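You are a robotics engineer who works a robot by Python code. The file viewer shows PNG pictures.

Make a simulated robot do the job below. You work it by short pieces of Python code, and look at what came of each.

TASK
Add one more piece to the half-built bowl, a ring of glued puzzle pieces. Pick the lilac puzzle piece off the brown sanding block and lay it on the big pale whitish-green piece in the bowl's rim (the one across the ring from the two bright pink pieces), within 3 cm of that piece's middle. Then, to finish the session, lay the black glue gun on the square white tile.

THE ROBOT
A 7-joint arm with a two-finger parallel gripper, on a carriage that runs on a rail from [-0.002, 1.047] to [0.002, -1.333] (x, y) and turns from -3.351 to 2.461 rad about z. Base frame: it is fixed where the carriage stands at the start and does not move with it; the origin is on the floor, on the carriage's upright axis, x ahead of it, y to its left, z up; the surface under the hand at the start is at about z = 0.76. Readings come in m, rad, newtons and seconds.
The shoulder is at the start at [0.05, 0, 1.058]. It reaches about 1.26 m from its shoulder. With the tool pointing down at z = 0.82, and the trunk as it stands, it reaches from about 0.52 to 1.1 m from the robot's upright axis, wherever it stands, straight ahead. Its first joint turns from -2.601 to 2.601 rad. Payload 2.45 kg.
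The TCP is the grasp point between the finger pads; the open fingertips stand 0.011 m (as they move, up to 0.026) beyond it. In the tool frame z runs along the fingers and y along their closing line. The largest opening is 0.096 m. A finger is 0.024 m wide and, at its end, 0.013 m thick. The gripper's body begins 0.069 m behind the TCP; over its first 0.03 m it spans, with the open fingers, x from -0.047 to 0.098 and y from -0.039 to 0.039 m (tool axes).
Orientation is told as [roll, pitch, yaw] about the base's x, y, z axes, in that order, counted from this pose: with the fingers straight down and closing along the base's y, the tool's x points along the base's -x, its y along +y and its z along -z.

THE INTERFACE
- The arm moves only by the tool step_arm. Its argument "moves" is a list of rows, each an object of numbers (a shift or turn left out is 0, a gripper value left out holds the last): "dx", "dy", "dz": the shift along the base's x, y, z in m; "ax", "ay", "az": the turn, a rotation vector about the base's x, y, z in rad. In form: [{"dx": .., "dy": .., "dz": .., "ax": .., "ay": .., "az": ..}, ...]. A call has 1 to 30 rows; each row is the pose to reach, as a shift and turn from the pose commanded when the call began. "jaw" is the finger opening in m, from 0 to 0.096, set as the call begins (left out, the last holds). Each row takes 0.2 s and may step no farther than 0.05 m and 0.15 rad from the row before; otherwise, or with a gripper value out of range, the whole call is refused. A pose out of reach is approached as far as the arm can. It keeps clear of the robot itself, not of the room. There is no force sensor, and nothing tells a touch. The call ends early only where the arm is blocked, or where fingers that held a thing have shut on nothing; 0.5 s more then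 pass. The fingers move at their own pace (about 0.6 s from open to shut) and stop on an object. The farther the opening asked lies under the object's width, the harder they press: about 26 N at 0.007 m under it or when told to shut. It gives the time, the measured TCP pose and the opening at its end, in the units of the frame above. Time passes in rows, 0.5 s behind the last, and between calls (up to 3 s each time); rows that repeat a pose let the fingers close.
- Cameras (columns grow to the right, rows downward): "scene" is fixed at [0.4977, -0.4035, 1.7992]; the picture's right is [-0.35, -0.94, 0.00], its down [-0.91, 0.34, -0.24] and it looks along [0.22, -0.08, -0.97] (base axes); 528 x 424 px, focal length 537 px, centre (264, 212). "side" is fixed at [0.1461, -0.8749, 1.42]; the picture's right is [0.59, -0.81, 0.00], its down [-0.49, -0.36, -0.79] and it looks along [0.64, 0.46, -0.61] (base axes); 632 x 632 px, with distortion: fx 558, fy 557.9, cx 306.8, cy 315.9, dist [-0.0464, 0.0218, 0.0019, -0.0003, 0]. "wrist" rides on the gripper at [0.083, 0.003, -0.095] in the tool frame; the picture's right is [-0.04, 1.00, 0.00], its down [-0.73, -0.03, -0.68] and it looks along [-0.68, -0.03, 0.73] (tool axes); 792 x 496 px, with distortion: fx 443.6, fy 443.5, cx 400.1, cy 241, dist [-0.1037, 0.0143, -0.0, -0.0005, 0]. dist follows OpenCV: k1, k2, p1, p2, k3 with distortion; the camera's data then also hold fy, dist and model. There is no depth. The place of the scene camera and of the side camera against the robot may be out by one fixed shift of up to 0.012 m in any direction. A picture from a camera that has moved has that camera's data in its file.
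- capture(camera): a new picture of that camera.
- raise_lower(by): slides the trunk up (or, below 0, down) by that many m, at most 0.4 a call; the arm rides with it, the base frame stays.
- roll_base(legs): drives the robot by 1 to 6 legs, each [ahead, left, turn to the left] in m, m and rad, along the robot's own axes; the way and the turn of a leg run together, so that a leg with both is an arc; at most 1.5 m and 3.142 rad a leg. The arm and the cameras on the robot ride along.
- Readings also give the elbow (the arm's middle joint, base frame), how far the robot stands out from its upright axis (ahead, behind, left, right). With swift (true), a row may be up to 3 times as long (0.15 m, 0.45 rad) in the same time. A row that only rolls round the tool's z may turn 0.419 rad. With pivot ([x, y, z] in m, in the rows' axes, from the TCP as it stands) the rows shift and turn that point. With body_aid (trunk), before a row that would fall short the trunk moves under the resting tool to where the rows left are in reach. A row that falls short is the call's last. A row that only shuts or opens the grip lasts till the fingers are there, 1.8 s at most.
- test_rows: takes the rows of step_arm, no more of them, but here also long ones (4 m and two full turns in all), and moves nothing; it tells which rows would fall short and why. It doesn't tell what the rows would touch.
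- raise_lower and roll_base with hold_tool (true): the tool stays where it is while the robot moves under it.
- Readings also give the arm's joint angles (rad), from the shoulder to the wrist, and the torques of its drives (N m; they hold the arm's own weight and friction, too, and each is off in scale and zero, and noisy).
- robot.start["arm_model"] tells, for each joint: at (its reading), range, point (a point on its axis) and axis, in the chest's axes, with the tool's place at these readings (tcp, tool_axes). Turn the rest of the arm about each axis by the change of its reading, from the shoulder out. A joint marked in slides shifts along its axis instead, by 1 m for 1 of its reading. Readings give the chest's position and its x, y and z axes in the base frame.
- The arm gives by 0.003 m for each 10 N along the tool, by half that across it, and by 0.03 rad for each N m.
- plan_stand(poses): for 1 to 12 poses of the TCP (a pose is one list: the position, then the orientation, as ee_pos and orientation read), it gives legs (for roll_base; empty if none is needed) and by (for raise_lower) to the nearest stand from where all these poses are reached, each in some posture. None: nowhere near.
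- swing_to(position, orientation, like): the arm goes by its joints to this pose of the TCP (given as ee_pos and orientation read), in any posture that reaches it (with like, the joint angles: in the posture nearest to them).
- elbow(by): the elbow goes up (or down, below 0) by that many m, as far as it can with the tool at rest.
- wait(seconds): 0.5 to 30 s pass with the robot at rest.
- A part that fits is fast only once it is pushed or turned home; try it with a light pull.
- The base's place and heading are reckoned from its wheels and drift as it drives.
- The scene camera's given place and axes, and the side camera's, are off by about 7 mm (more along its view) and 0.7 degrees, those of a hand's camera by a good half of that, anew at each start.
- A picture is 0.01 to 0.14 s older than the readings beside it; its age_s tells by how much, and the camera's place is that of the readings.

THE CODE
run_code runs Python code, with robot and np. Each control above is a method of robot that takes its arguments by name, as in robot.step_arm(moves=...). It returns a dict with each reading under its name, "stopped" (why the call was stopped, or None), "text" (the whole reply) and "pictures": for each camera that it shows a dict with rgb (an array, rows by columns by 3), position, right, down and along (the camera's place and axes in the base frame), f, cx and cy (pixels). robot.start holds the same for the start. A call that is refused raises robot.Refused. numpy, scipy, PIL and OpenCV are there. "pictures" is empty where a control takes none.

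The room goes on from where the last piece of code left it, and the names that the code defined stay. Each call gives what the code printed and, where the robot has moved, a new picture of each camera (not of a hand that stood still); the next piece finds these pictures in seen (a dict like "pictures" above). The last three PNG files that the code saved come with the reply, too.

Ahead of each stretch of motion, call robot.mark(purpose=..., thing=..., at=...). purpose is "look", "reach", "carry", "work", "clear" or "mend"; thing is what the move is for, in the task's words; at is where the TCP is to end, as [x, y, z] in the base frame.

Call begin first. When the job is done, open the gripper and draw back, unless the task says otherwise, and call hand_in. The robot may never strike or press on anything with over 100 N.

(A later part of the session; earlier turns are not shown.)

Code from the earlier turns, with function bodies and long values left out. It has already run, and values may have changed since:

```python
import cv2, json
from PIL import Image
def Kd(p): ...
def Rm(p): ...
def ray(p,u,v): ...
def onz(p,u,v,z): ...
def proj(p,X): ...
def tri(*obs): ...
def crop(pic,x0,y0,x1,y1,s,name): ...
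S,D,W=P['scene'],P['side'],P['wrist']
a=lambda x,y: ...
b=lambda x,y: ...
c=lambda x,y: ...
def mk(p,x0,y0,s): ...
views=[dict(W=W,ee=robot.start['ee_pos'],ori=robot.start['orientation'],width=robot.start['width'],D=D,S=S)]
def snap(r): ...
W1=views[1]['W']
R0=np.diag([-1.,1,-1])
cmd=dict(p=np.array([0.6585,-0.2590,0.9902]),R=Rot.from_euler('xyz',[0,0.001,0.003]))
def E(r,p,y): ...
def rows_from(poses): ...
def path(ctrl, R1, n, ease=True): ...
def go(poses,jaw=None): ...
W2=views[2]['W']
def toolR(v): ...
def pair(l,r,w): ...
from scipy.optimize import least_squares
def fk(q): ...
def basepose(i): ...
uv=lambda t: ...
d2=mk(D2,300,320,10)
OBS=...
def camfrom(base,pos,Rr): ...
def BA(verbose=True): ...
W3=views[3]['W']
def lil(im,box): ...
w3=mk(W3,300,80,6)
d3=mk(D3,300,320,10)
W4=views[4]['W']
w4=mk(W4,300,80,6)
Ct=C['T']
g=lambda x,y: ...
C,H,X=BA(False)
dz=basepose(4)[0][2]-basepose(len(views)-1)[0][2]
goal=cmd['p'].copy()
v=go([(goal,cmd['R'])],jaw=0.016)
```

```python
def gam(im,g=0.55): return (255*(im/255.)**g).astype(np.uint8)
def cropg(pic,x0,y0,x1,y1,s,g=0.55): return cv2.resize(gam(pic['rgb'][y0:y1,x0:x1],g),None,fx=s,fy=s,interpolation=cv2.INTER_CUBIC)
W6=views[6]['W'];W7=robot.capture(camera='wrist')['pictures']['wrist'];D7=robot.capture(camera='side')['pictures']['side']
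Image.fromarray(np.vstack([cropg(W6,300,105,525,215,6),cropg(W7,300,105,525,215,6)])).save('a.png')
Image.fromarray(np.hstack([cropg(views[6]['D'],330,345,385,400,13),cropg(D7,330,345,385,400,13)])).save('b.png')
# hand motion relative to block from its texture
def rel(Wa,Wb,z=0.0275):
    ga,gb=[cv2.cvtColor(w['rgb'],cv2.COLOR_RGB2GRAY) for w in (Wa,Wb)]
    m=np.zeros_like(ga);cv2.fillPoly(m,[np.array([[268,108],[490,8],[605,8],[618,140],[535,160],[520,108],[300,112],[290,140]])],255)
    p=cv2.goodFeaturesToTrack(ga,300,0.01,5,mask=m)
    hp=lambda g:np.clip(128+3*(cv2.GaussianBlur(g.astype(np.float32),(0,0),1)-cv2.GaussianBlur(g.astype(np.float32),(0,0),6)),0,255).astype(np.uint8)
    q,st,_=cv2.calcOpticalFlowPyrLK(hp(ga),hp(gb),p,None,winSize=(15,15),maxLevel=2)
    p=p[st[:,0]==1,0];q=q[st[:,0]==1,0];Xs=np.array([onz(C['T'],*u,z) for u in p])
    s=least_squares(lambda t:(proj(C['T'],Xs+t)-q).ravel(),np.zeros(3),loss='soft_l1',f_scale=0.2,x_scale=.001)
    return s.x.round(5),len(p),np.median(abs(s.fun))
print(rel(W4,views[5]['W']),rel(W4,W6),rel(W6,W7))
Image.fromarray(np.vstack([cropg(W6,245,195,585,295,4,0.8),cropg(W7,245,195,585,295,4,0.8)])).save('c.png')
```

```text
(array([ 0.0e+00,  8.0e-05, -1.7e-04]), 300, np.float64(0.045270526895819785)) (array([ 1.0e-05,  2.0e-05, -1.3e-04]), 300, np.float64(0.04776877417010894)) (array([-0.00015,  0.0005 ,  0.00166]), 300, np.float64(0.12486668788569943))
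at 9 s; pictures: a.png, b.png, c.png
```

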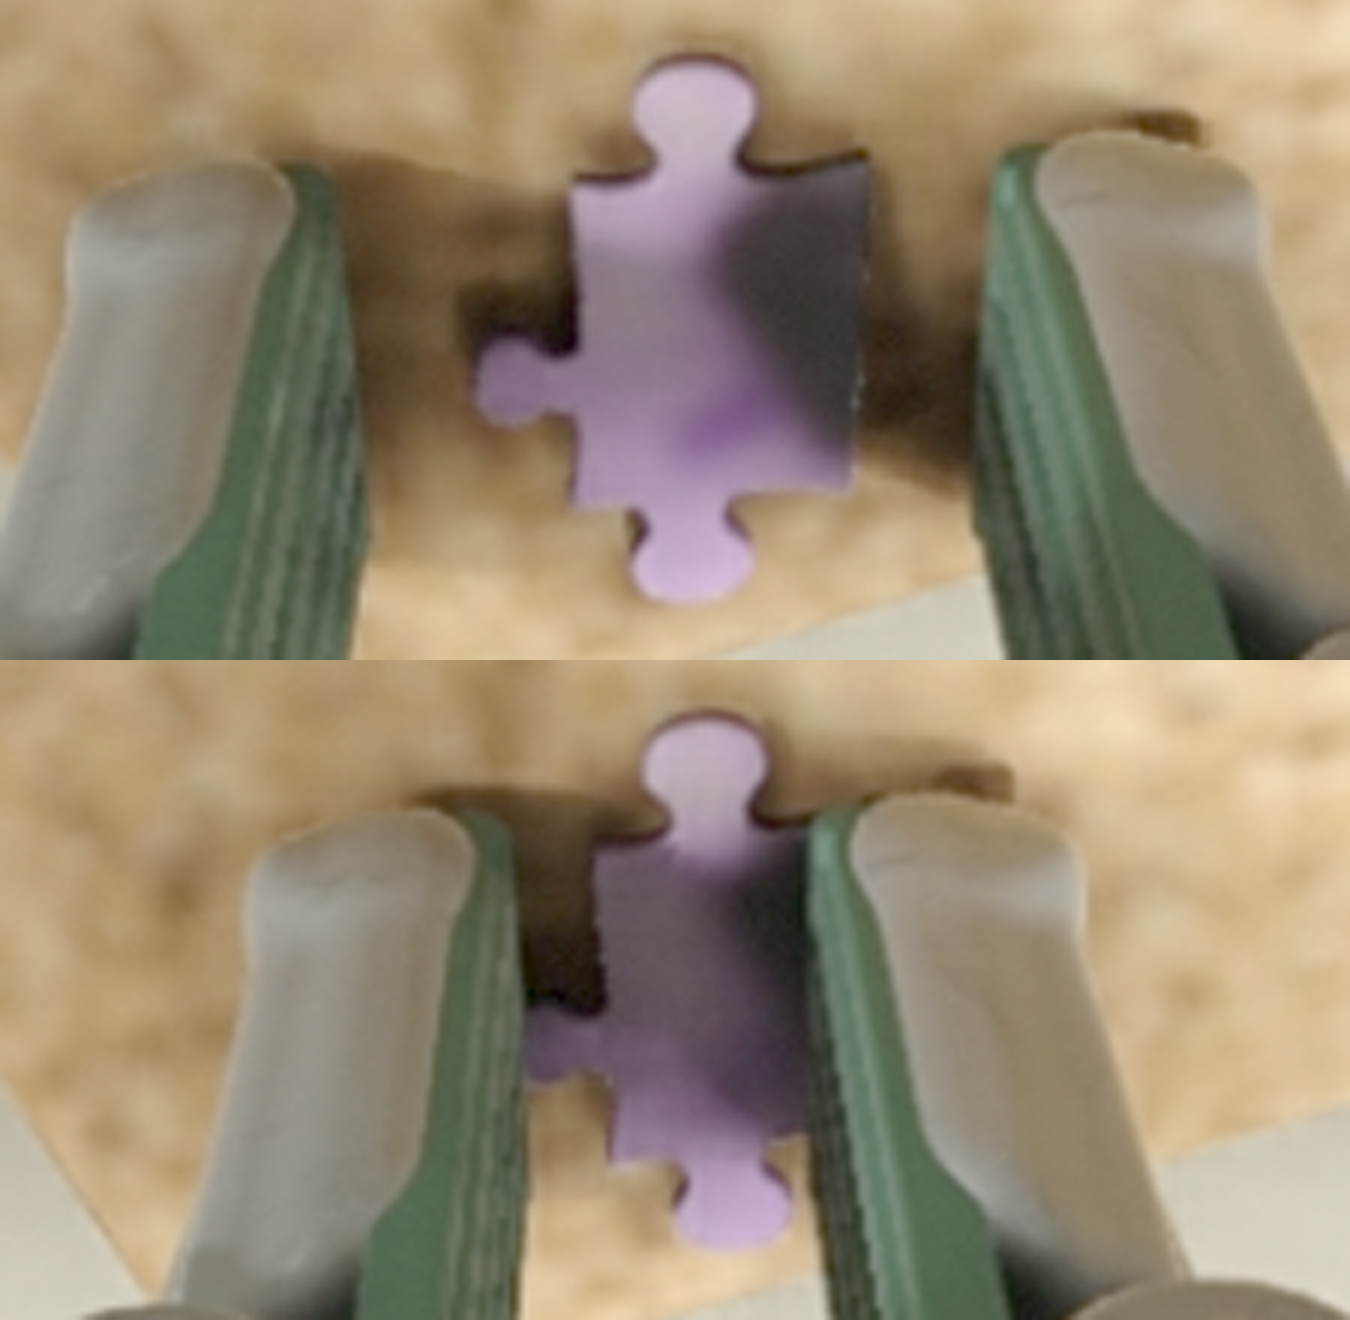

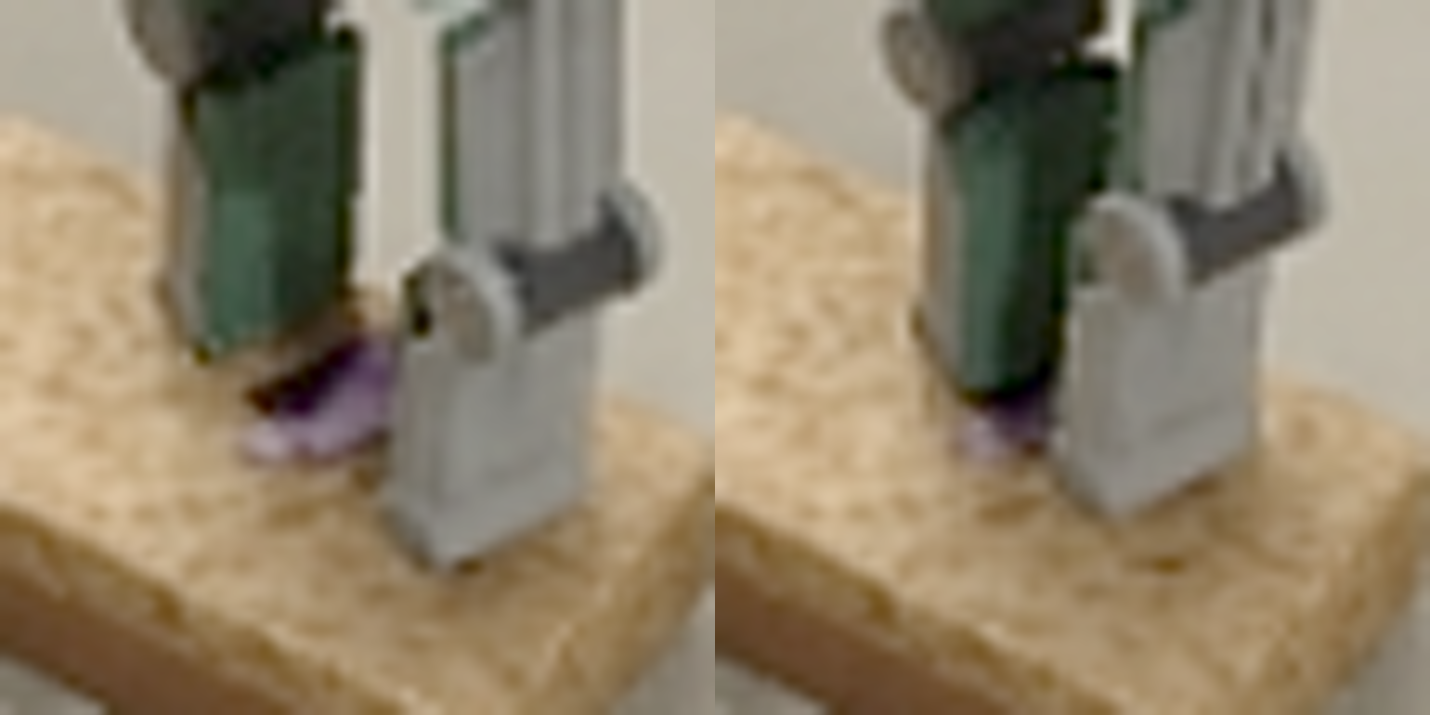

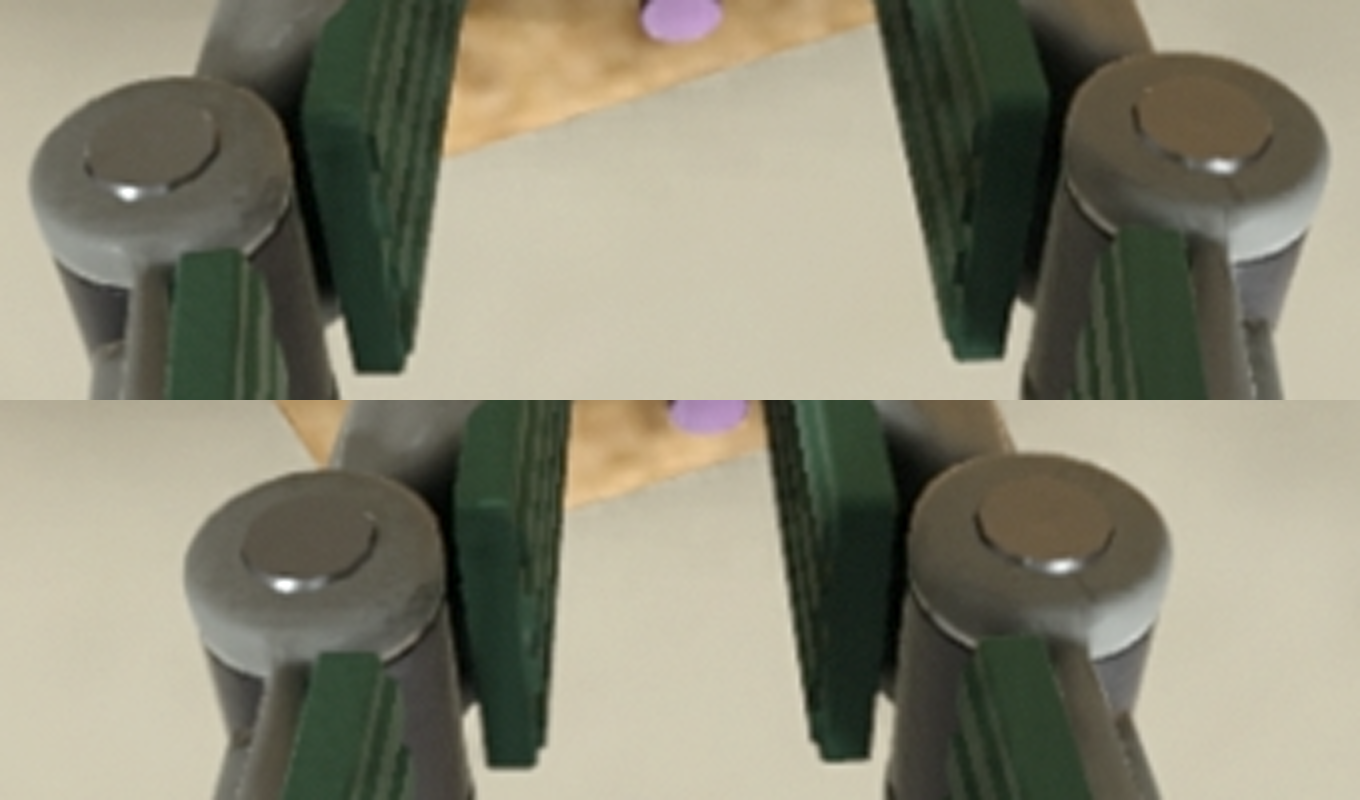

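```python
goal=cmd['p'].copy();goal[2]=0.8205
robot.mark(purpose='mend',thing='lilac puzzle piece',at=goal.tolist())
v=go([(goal,cmd['R'])])
W8=v['W']
Image.fromarray(np.vstack([cropg(W7,300,100,525,210,6),cropg(W8,300,100,525,210,6)])).save('a.png')
print(rel(W6,W8))
```

```text
t: 9.9
ee_pos: [0.7284, -0.5568, 0.8214]
orientation: [-0.001, -0.001, -0.359]
width: 0.0158
joint angles: [0.365, 1.543, 0.133, 0.133, 0.0, -1.543, -0.002]
joint torques: [-1.0, 19.79, -1.27, 0.23, 0.03, -0.11, 0.07]
elbow: [0.6383, -0.5236, 1.0406]
joints allow a turn about the tool's z of: [2.967, -2.967]
trunk travel left (down, up): [-0.563, 0.147]
robot x, y, heading: [0.0031, -0.3031, 0.003]
stands out: [0.777, 0.267, 1.559, 1.242]
chest position: [0.0003, -0.3026, 1.0584]
chest axes: [[1.0, 0.0033, 0.0], [-0.0033, 1.0, 0.0], [0.0, 0.0, 1.0]]
stopped None cmd [ 0.728  -0.5574  0.8205] [-0.002  0.    -0.362]
(array([0.00085, 0.00043, 0.0054 ]), 297, np.float64(0.17173857277035154))
at 10 s; pictures: scene, wrist, side, a.png
```

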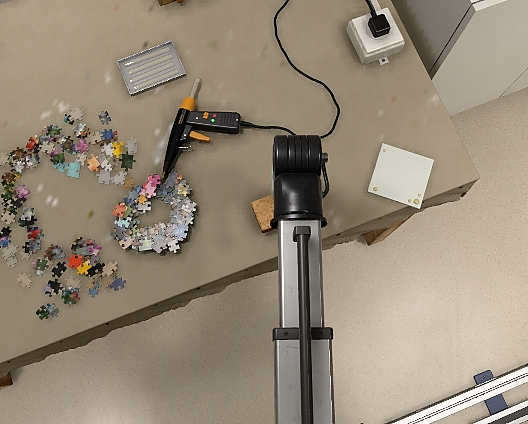

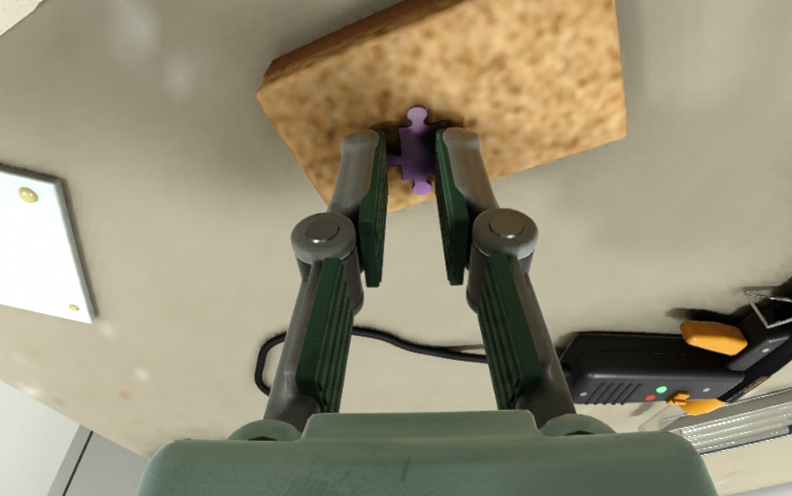

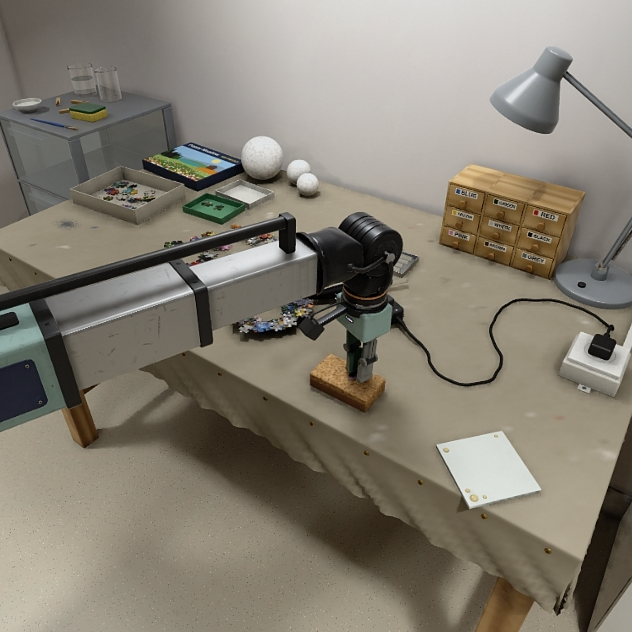

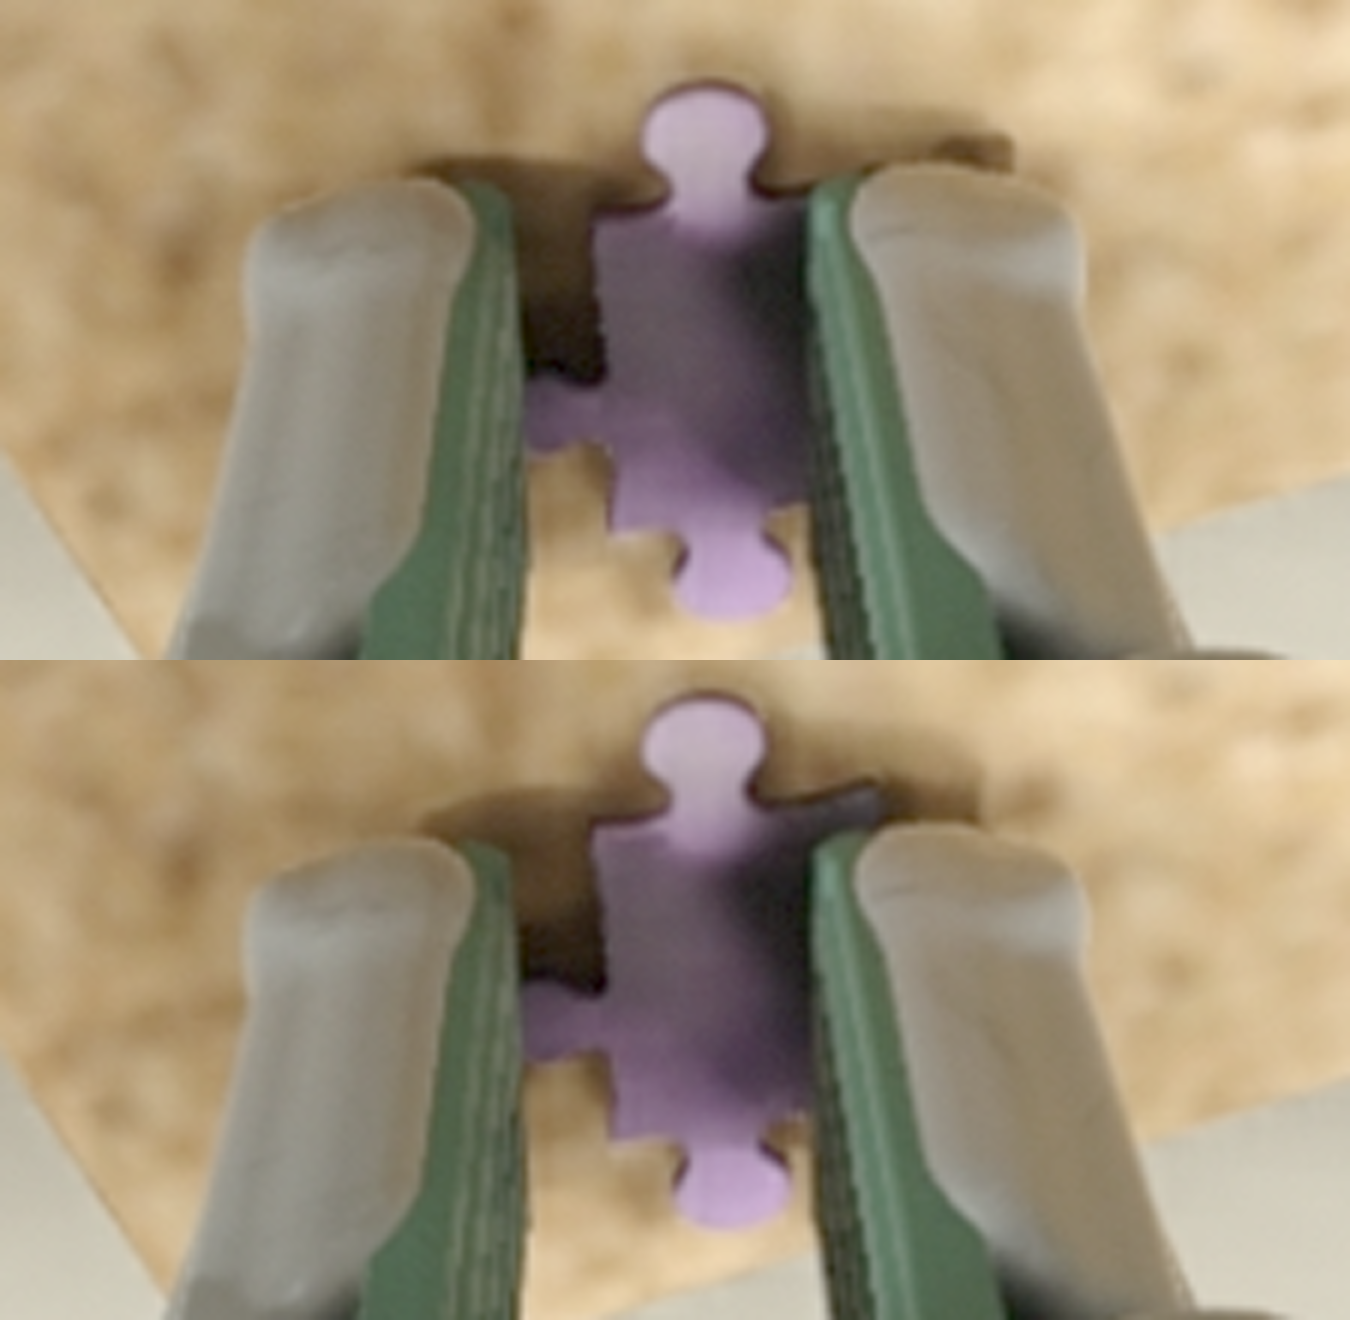

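```python
w8=mk(W8,300,100,6)
g=lambda x,y:onz(Ct,*w8(x,y-660)[1:],0.0312)
g4=lambda x,y:onz(Ct,*w4(x,y)[1:],0.0259)
A=np.array([g4(694,258),g4(692,712),g4(571,340),g4(570,660),g4(868,315)])[:,:2]
B=np.array([g(704,748),g(732,1188),g(593,830),g(612,1140),g(882,792)])[:,:2]
a0,b0=A-A.mean(0),B-B.mean(0);th=np.arctan2(np.sum(a0[:,0]*b0[:,1]-a0[:,1]*b0[:,0]),np.sum(a0*b0))
M=np.array([[np.cos(th),-np.sin(th)],[np.sin(th),np.cos(th)]]);tr=lambda p:M@(p[:2]-A.mean(0))+B.mean(0)
k,e1,e2=tr(g4(476,535)),tr(g4(868,315)),tr(g4(853,637))
print(th,np.linalg.norm(b0)/np.linalg.norm(a0),k,e1,e2)
d=(e1-e2)/np.linalg.norm(e1-e2);n=np.array([-d[1],d[0]]);wd=(e1-k)@n;ct=k+n*wd/2+d*0.001
ang=np.arctan2(d[1],d[0]);print(wd,ct,ang)
Rt=cmd['R'].as_matrix()@R0
sh=Rt@np.r_[ct,0];yaw=-0.362-ang;print(sh,yaw)
p0=cmd['p'].copy();goal=p0+sh;goal[2]=0.8138
Rg=E(-0.001,0,yaw)
robot.mark(purpose='mend',thing='lilac puzzle piece',at=goal.tolist())
v=go([(p0+sh*0.5,E(-0.001,0,(yaw-0.362)/2)),(p0+sh,Rg),(np.r_[goal[:2],0.818],Rg),(goal,Rg)],jaw=0.026)
W9=v['W'];Image.fromarray(cropg(W9,300,100,525,220,6)).save('a.png');print(rel(W6,W9))
```

```text
-0.057642424630137114 0.985614288393158 [-0.00195214 -0.00857223] [0.01195865 0.01150297] [-0.00825167  0.01245006]
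0.020704367991744112 [-0.00046865  0.00172179] -0.046827367308444806
[ 1.04803644e-03  1.44423207e-03 -3.44358293e-06] -0.31517263269155515
t: 11.1
ee_pos: [0.7287, -0.5561, 0.8165]
orientation: [0.001, 0.001, -0.314]
width: 0.0256
joint angles: [0.363, 1.536, 0.133, 0.133, 0.0, -1.536, -0.045]
joint torques: [-0.81, 16.95, -0.65, 0.43, 0.1, 0.0, 0.03]
elbow: [0.6365, -0.5169, 1.0333]
joints allow a turn about the tool's z of: [2.967, -2.967]
trunk travel left (down, up): [-0.563, 0.147]
robot x, y, heading: [0.0031, -0.3031, 0.003]
stands out: [0.777, 0.267, 1.559, 1.242]
chest position: [-0.0, -0.3025, 1.0586]
chest axes: [[1.0, 0.0033, 0.0003], [-0.0033, 1.0, -0.0001], [-0.0003, 0.0001, 1.0]]
stopped None cmd [ 0.729  -0.556   0.8138] [-0.001 -0.    -0.315]
(array([-6.8e-04, -4.0e-05,  1.6e-04]), 300, np.float64(1.8482358721726655))
at 11 s; pictures: scene, wrist, side, a.png
```

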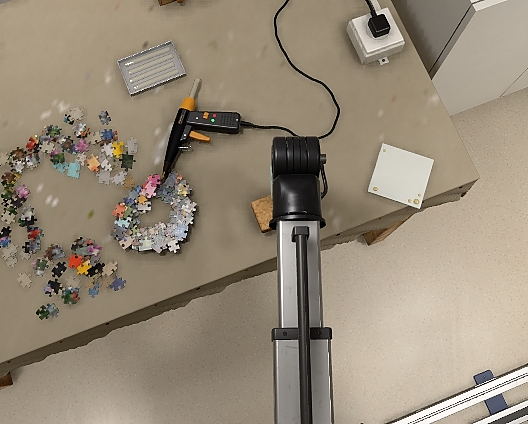

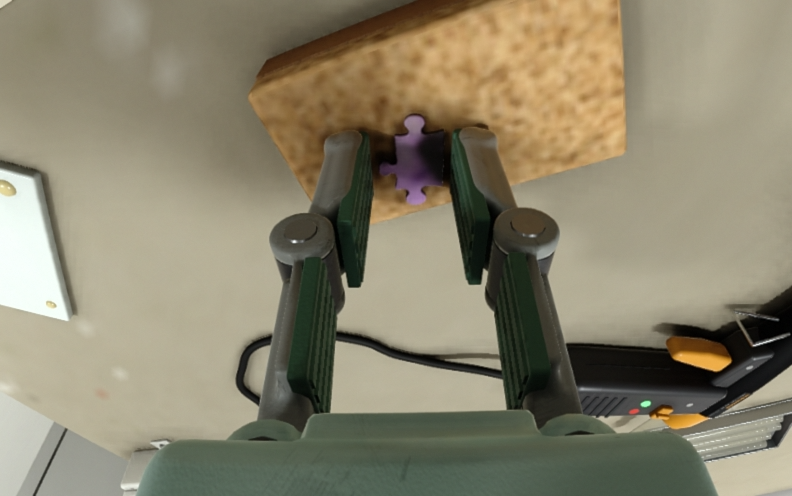

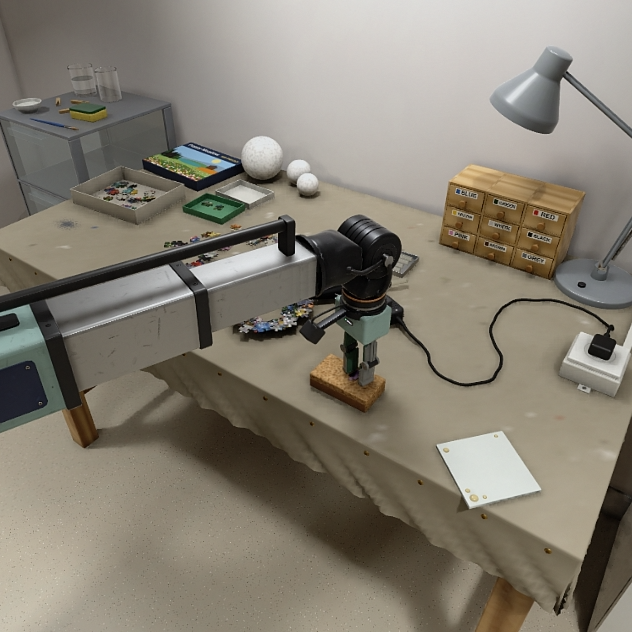

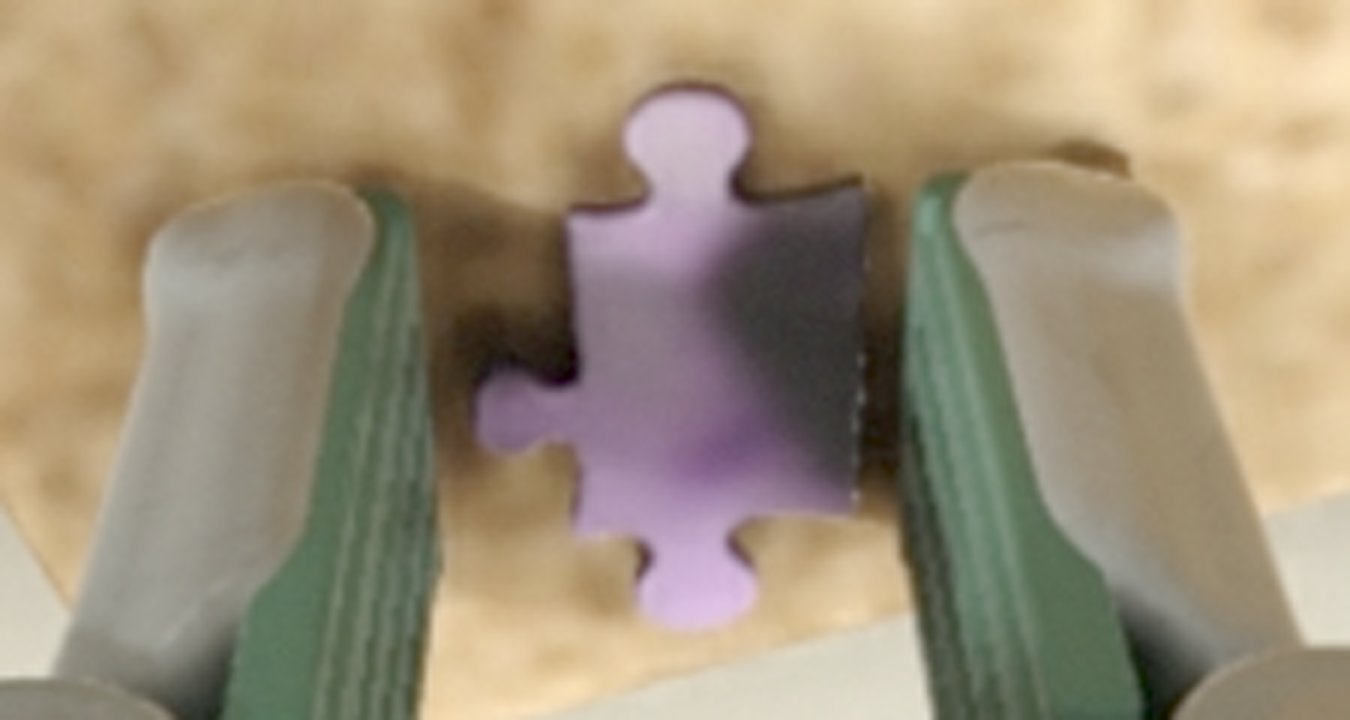

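```python
robot.mark(purpose='mend',thing='lilac puzzle piece',at=cmd['p'].tolist())
v=go([(cmd['p'].copy(),cmd['R'])],jaw=0.0194)
W10=v['W'];Image.fromarray(cropg(W10,300,100,525,220,6)).save('a.png');print(rel(W9,W10))
```

```text
t: 11.8
ee_pos: [0.7293, -0.5566, 0.8169]
orientation: [0.001, -0.001, -0.314]
width: 0.0178
joint angles: [0.363, 1.538, 0.133, 0.133, 0.0, -1.536, -0.047]
joint torques: [-2.33, 15.82, -1.11, 0.34, 0.44, -0.14, 0.13]
elbow: [0.6367, -0.5236, 1.0356]
joints allow a turn about the tool's z of: [2.967, -2.967]
trunk travel left (down, up): [-0.563, 0.147]
robot x, y, heading: [0.0031, -0.3031, 0.003]
stands out: [0.777, 0.267, 1.559, 1.242]
chest position: [-0.0003, -0.3026, 1.0585]
chest axes: [[1.0, 0.0032, 0.0006], [-0.0032, 1.0, 0.0], [-0.0006, 0.0, 1.0]]
stopped None cmd [ 0.729  -0.556   0.8138] [-0.001 -0.    -0.315]
(array([0.     , 0.00083, 0.00127]), 300, np.float64(0.11568092768375493))
at 12 s; pictures: scene, wrist, side, a.png
```

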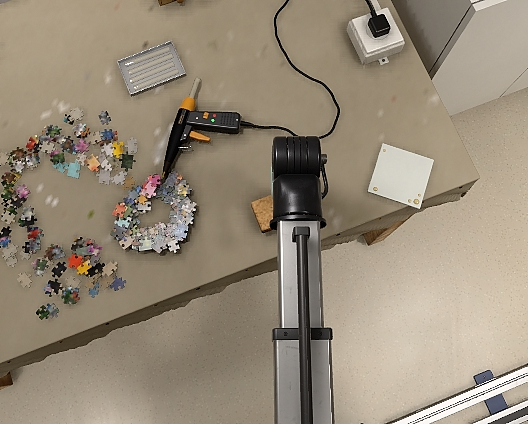

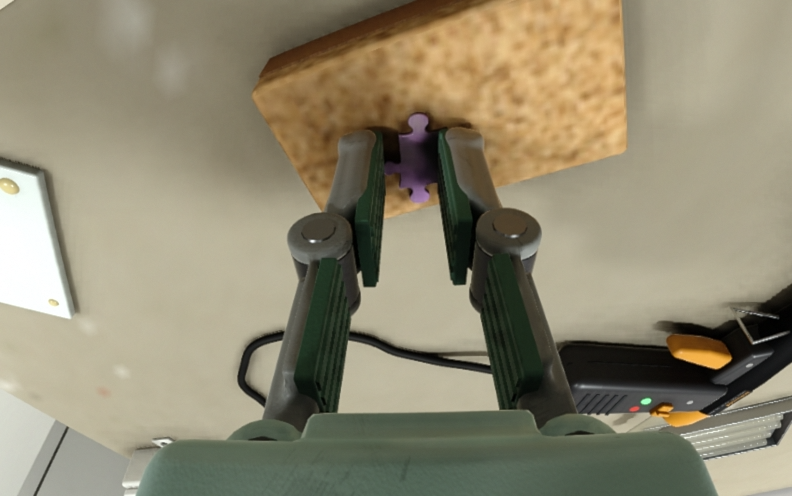

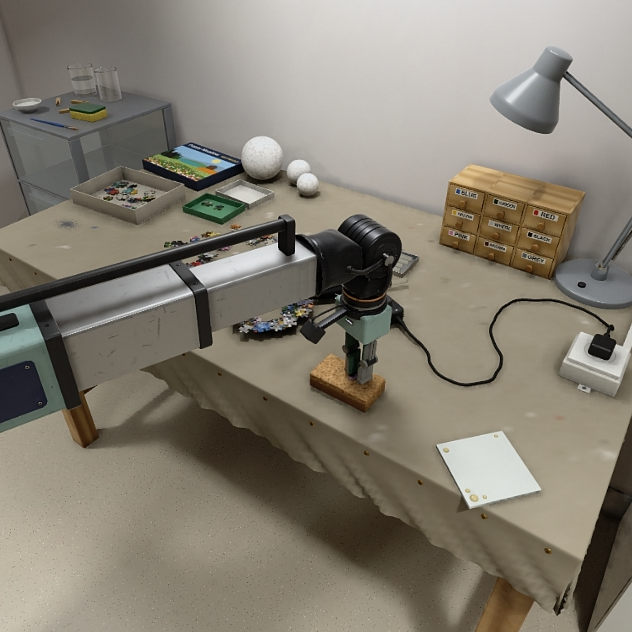

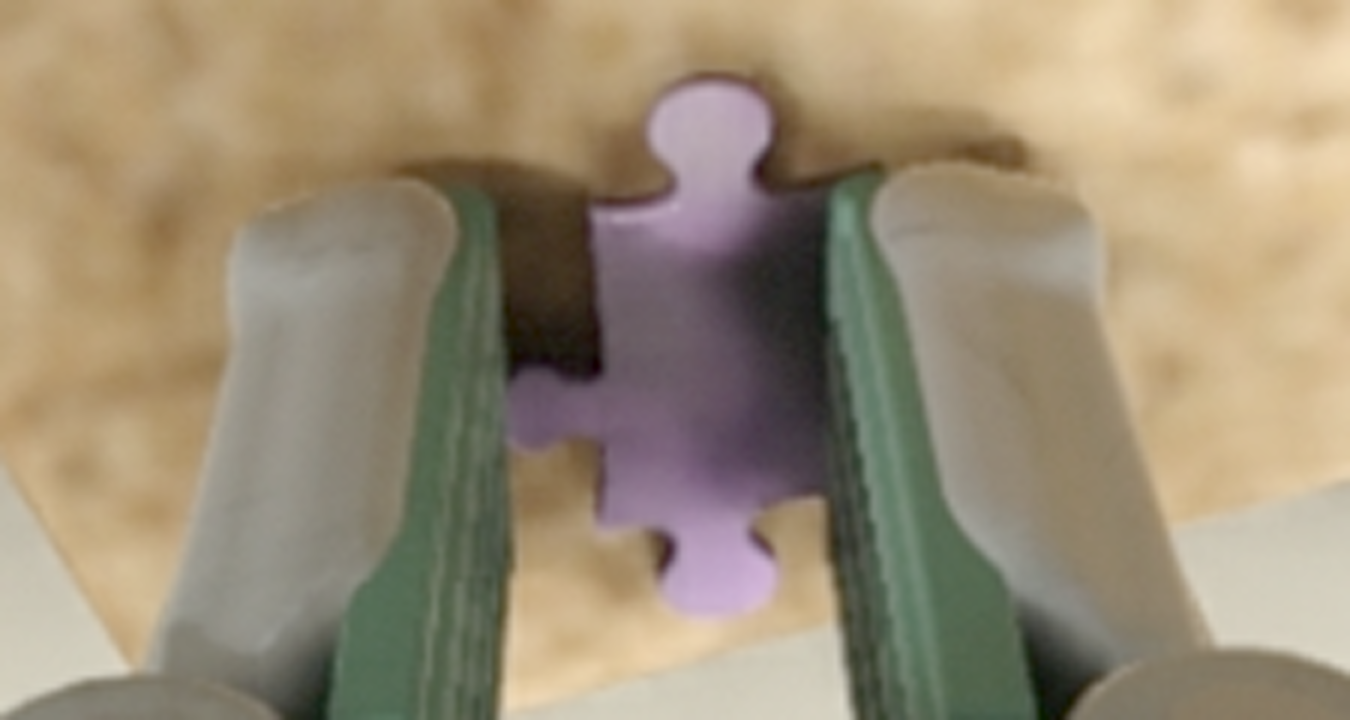

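```python
W10b=robot.capture(camera='wrist')['pictures']['wrist']
print(rel(W9,W10b),rel(W10,W10b))
Image.fromarray(np.hstack([cropg(W9,360,105,465,215,7,0.5),cropg(W10b,360,105,465,215,7,0.5)])).save('a.png')
def track(Wa,Wb,pts,h=6):
    f=lambda w:cv2.resize(np.log(cv2.GaussianBlur(w['rgb'].astype(np.float32),(0,0),0.6)+12),None,fx=8,fy=8,interpolation=cv2.INTER_CUBIC)
    A,B=f(Wa),f(Wb);A=A[...,2]-A[...,1];B=B[...,2]-B[...,1];out=[]
    for u,v_ in pts:
        x,y=int(u*8),int(v_*8);t=A[y-h*8:y+h*8,x-h*8:x+h*8];s=B[y-h*8-56:y+h*8+56,x-h*8-56:x+h*8+56]
        r=cv2.matchTemplate(s,t,cv2.TM_CCOEFF_NORMED);_,m,_,l=cv2.minMaxLoc(r);out.append(((l[0]-56)/8,(l[1]-56)/8,round(m,2)))
    return out
pts=[(414,119),(409,131),(422,130),(396,137),(391,172),(397,187),(407,191),(423,188),(416,200)]
for p,o in zip(pts,track(W9,W10b,pts)):
    Xp=onz(Ct,*p,0.026);e=proj(Ct,Xp+rel(W9,W10b)[0])[0]-p
    print(p,o,'expected if fixed on block',e.round(2))
Image.fromarray(np.vstack([cropg(W9,265,115,565,295,4,0.7),cropg(W10b,265,115,565,295,4,0.7)])).save('b.png')
```

```text
(array([1.00e-05, 8.30e-04, 1.25e-03]), 300, np.float64(0.11332265688132281)) (array([ 0.e+00, -0.e+00, -1.e-05]), 300, np.float64(0.035961968494504504))
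(414, 119) (4.125, -1.5, 1.0) expected if fixed on block [ 2.65 -2.07]
(409, 131) (4.0, -1.0, 1.0) expected if fixed on block [ 2.63 -2.12]
(422, 130) (4.0, -1.5, 0.99) expected if fixed on block [ 2.55 -2.11]
(396, 137) (3.75, -1.0, 0.99) expected if fixed on block [ 2.7  -2.14]
(391, 172) (3.875, -0.75, 1.0) expected if fixed on block [ 2.57 -2.25]
(397, 187) (4.0, -1.125, 1.0) expected if fixed on block [ 2.47 -2.28]
(407, 191) (3.625, -0.875, 1.0) expected if fixed on block [ 2.39 -2.28]
(423, 188) (3.125, -2.375, 1.0) expected if fixed on block [ 2.3  -2.28]
(416, 200) (3.5, -1.75, 1.0) expected if fixed on block [ 2.3 -2.3]
at 12 s; pictures: a.png, b.png
```

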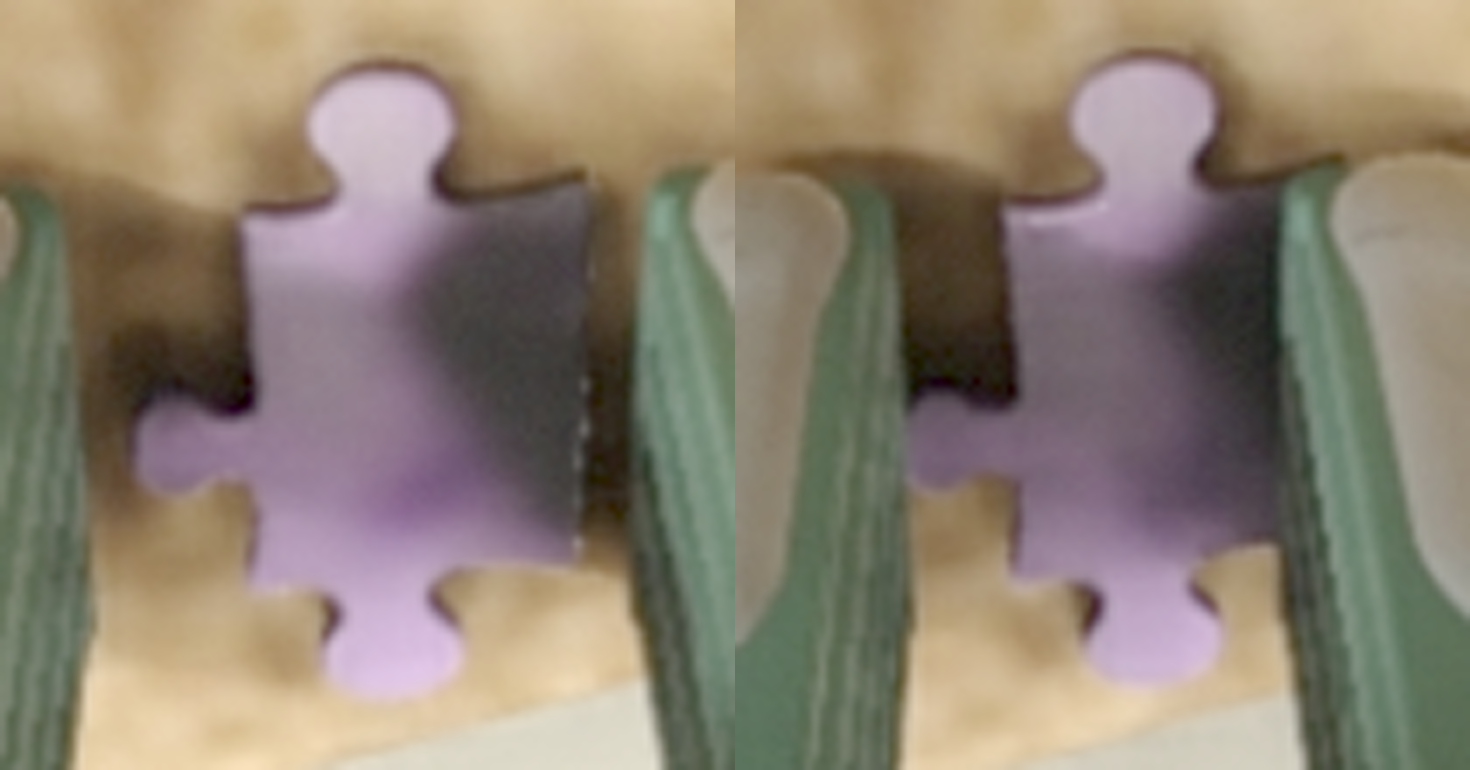

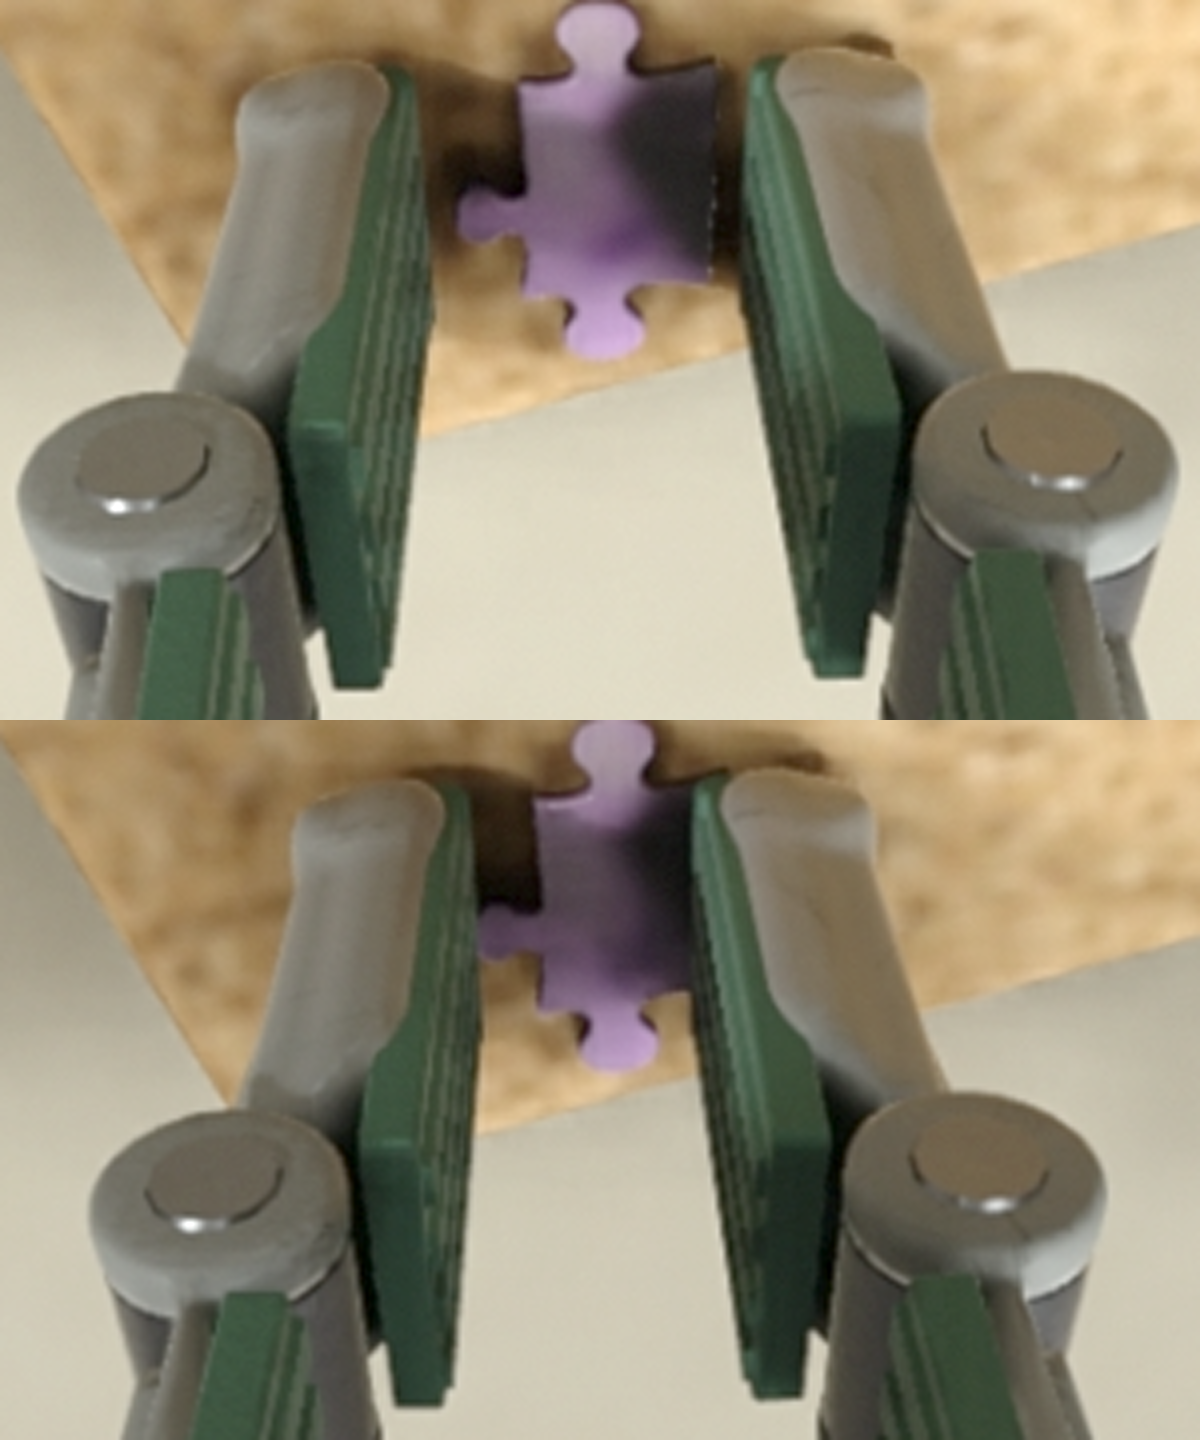

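```python
w3b=mk(W3,250,20,4)
OBS['bbL']={3:w3b(107,411),2:(W2,300.7,92.5),'D':d2(655,928)}
OBS['bbR']={3:w3b(1180,59),2:(W2,516.5,20.5),'D':d2(101,652)}
C,H,X=BA(False)
print(X['bbL'],X['bbR'])
for nm,pts,z in [('bottom near',[(107,411),(640,228),(1178,60)],0.759),('paper top',[(76,495),(580,322),(1235,122)],0.780),('top near',[(60,560),(620,358),(1270,172)],0.7885),('far sil',[(415,980),(880,872),(1330,755)],0.7885)]:
    print(nm,[onz(C[3],*w3b(*p)[1:],z).round(4).tolist() for p in pts])
for i in range(3,len(views)): print(i,H[i][0].round(4),views[i]['cmd'][0].round(4))
def ortho(cam,img,x0,x1,y0,y1,z,res=0.0001,g=0.8):
    xs=np.arange(x1,x0,-res);ys=np.arange(y1,y0,-res);Y,Xx=np.meshgrid(ys,xs)
    Pw=np.stack([Xx,Y,np.full_like(Y,z)],-1)-cam['position'];c_=Pw@Rm(cam).T
    x=c_[...,0]/c_[...,2];y=c_[...,1]/c_[...,2];K,d=Kd(cam);r2=x*x+y*y;f=1+d[0]*r2+d[1]*r2*r2
    u=K[0,0]*(x*f+2*d[2]*x*y+d[3]*(r2+2*x*x))+K[0,2];v_=K[1,1]*(y*f+d[2]*(r2+2*y*y)+2*d[3]*x*y)+K[1,2]
    o=gam(cv2.remap(img,u.astype(np.float32),v_.astype(np.float32),cv2.INTER_CUBIC),g).copy()
    st=0.01 if res<0.0002 else 0.02 if res<0.0004 else 0.05
    for gx in np.arange(np.ceil(x0/st)*st,x1,st):
        r=int(round((x1-gx)/res));cv2.putText(o,'%.2f'%gx,(0,r),0,0.45,(255,0,0),1)
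        for gy in np.arange(np.ceil(y0/st)*st,y1,st): cv2.drawMarker(o,(int(round((y1-gy)/res)),r),(0,0,255),0,7,1)
    for gy in np.arange(np.ceil(y0/st)*st,y1,st): cv2.putText(o,'%.2f'%gy,(int((y1-gy)/res)-20,12),0,0.45,(255,0,0),1)
    return o
Image.fromarray(ortho(C[2],W2['rgb'],0.675,0.765,-0.605,-0.475,0.7885)).save('a.png')
Image.fromarray(ortho(C['D'],D['rgb'],0.675,0.765,-0.605,-0.475,0.7885)).save('b.png')
Image.fromarray(ortho(C[1],W1['rgb'],0.705,0.795,-0.325,-0.205,0.776)).save('c.png')
```

```text
[ 0.69123638 -0.59502871  0.75919027] [ 0.69030097 -0.48892695  0.76104047]
bottom near [[0.6912, -0.5951, 0.759], [0.6911, -0.5388, 0.759], [0.6912, -0.4887, 0.759]]
paper top [[0.6892, -0.5922, 0.78], [0.6888, -0.5438, 0.78], [0.689, -0.4893, 0.78]]
top near [[0.6907, -0.5925, 0.7885], [0.689, -0.5404, 0.7885], [0.6899, -0.4891, 0.7885]]
far sil [[0.7494, -0.5839, 0.7885], [0.7503, -0.5335, 0.7885], [0.7497, -0.4887, 0.7885]]
3 [ 0.703  -0.5433  0.8241] [ 0.7023 -0.5434  0.823 ]
4 [ 0.7286 -0.5572  0.8159] [ 0.728  -0.5574  0.8137]
5 [ 0.7291 -0.557   0.8146] [ 0.728  -0.5574  0.8113]
6 [ 0.7292 -0.5571  0.8161] [ 0.728  -0.5574  0.8147]
7 [ 0.7292 -0.5571  0.8175] [ 0.728  -0.5574  0.8147]
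8 [ 0.7293 -0.5571  0.8211] [ 0.728  -0.5574  0.8205]
9 [ 0.7297 -0.5557  0.8161] [ 0.729  -0.556   0.8138]
10 [ 0.7301 -0.5559  0.8175] [ 0.729  -0.556   0.8138]
at 12 s; pictures: a.png, b.png, c.png
```

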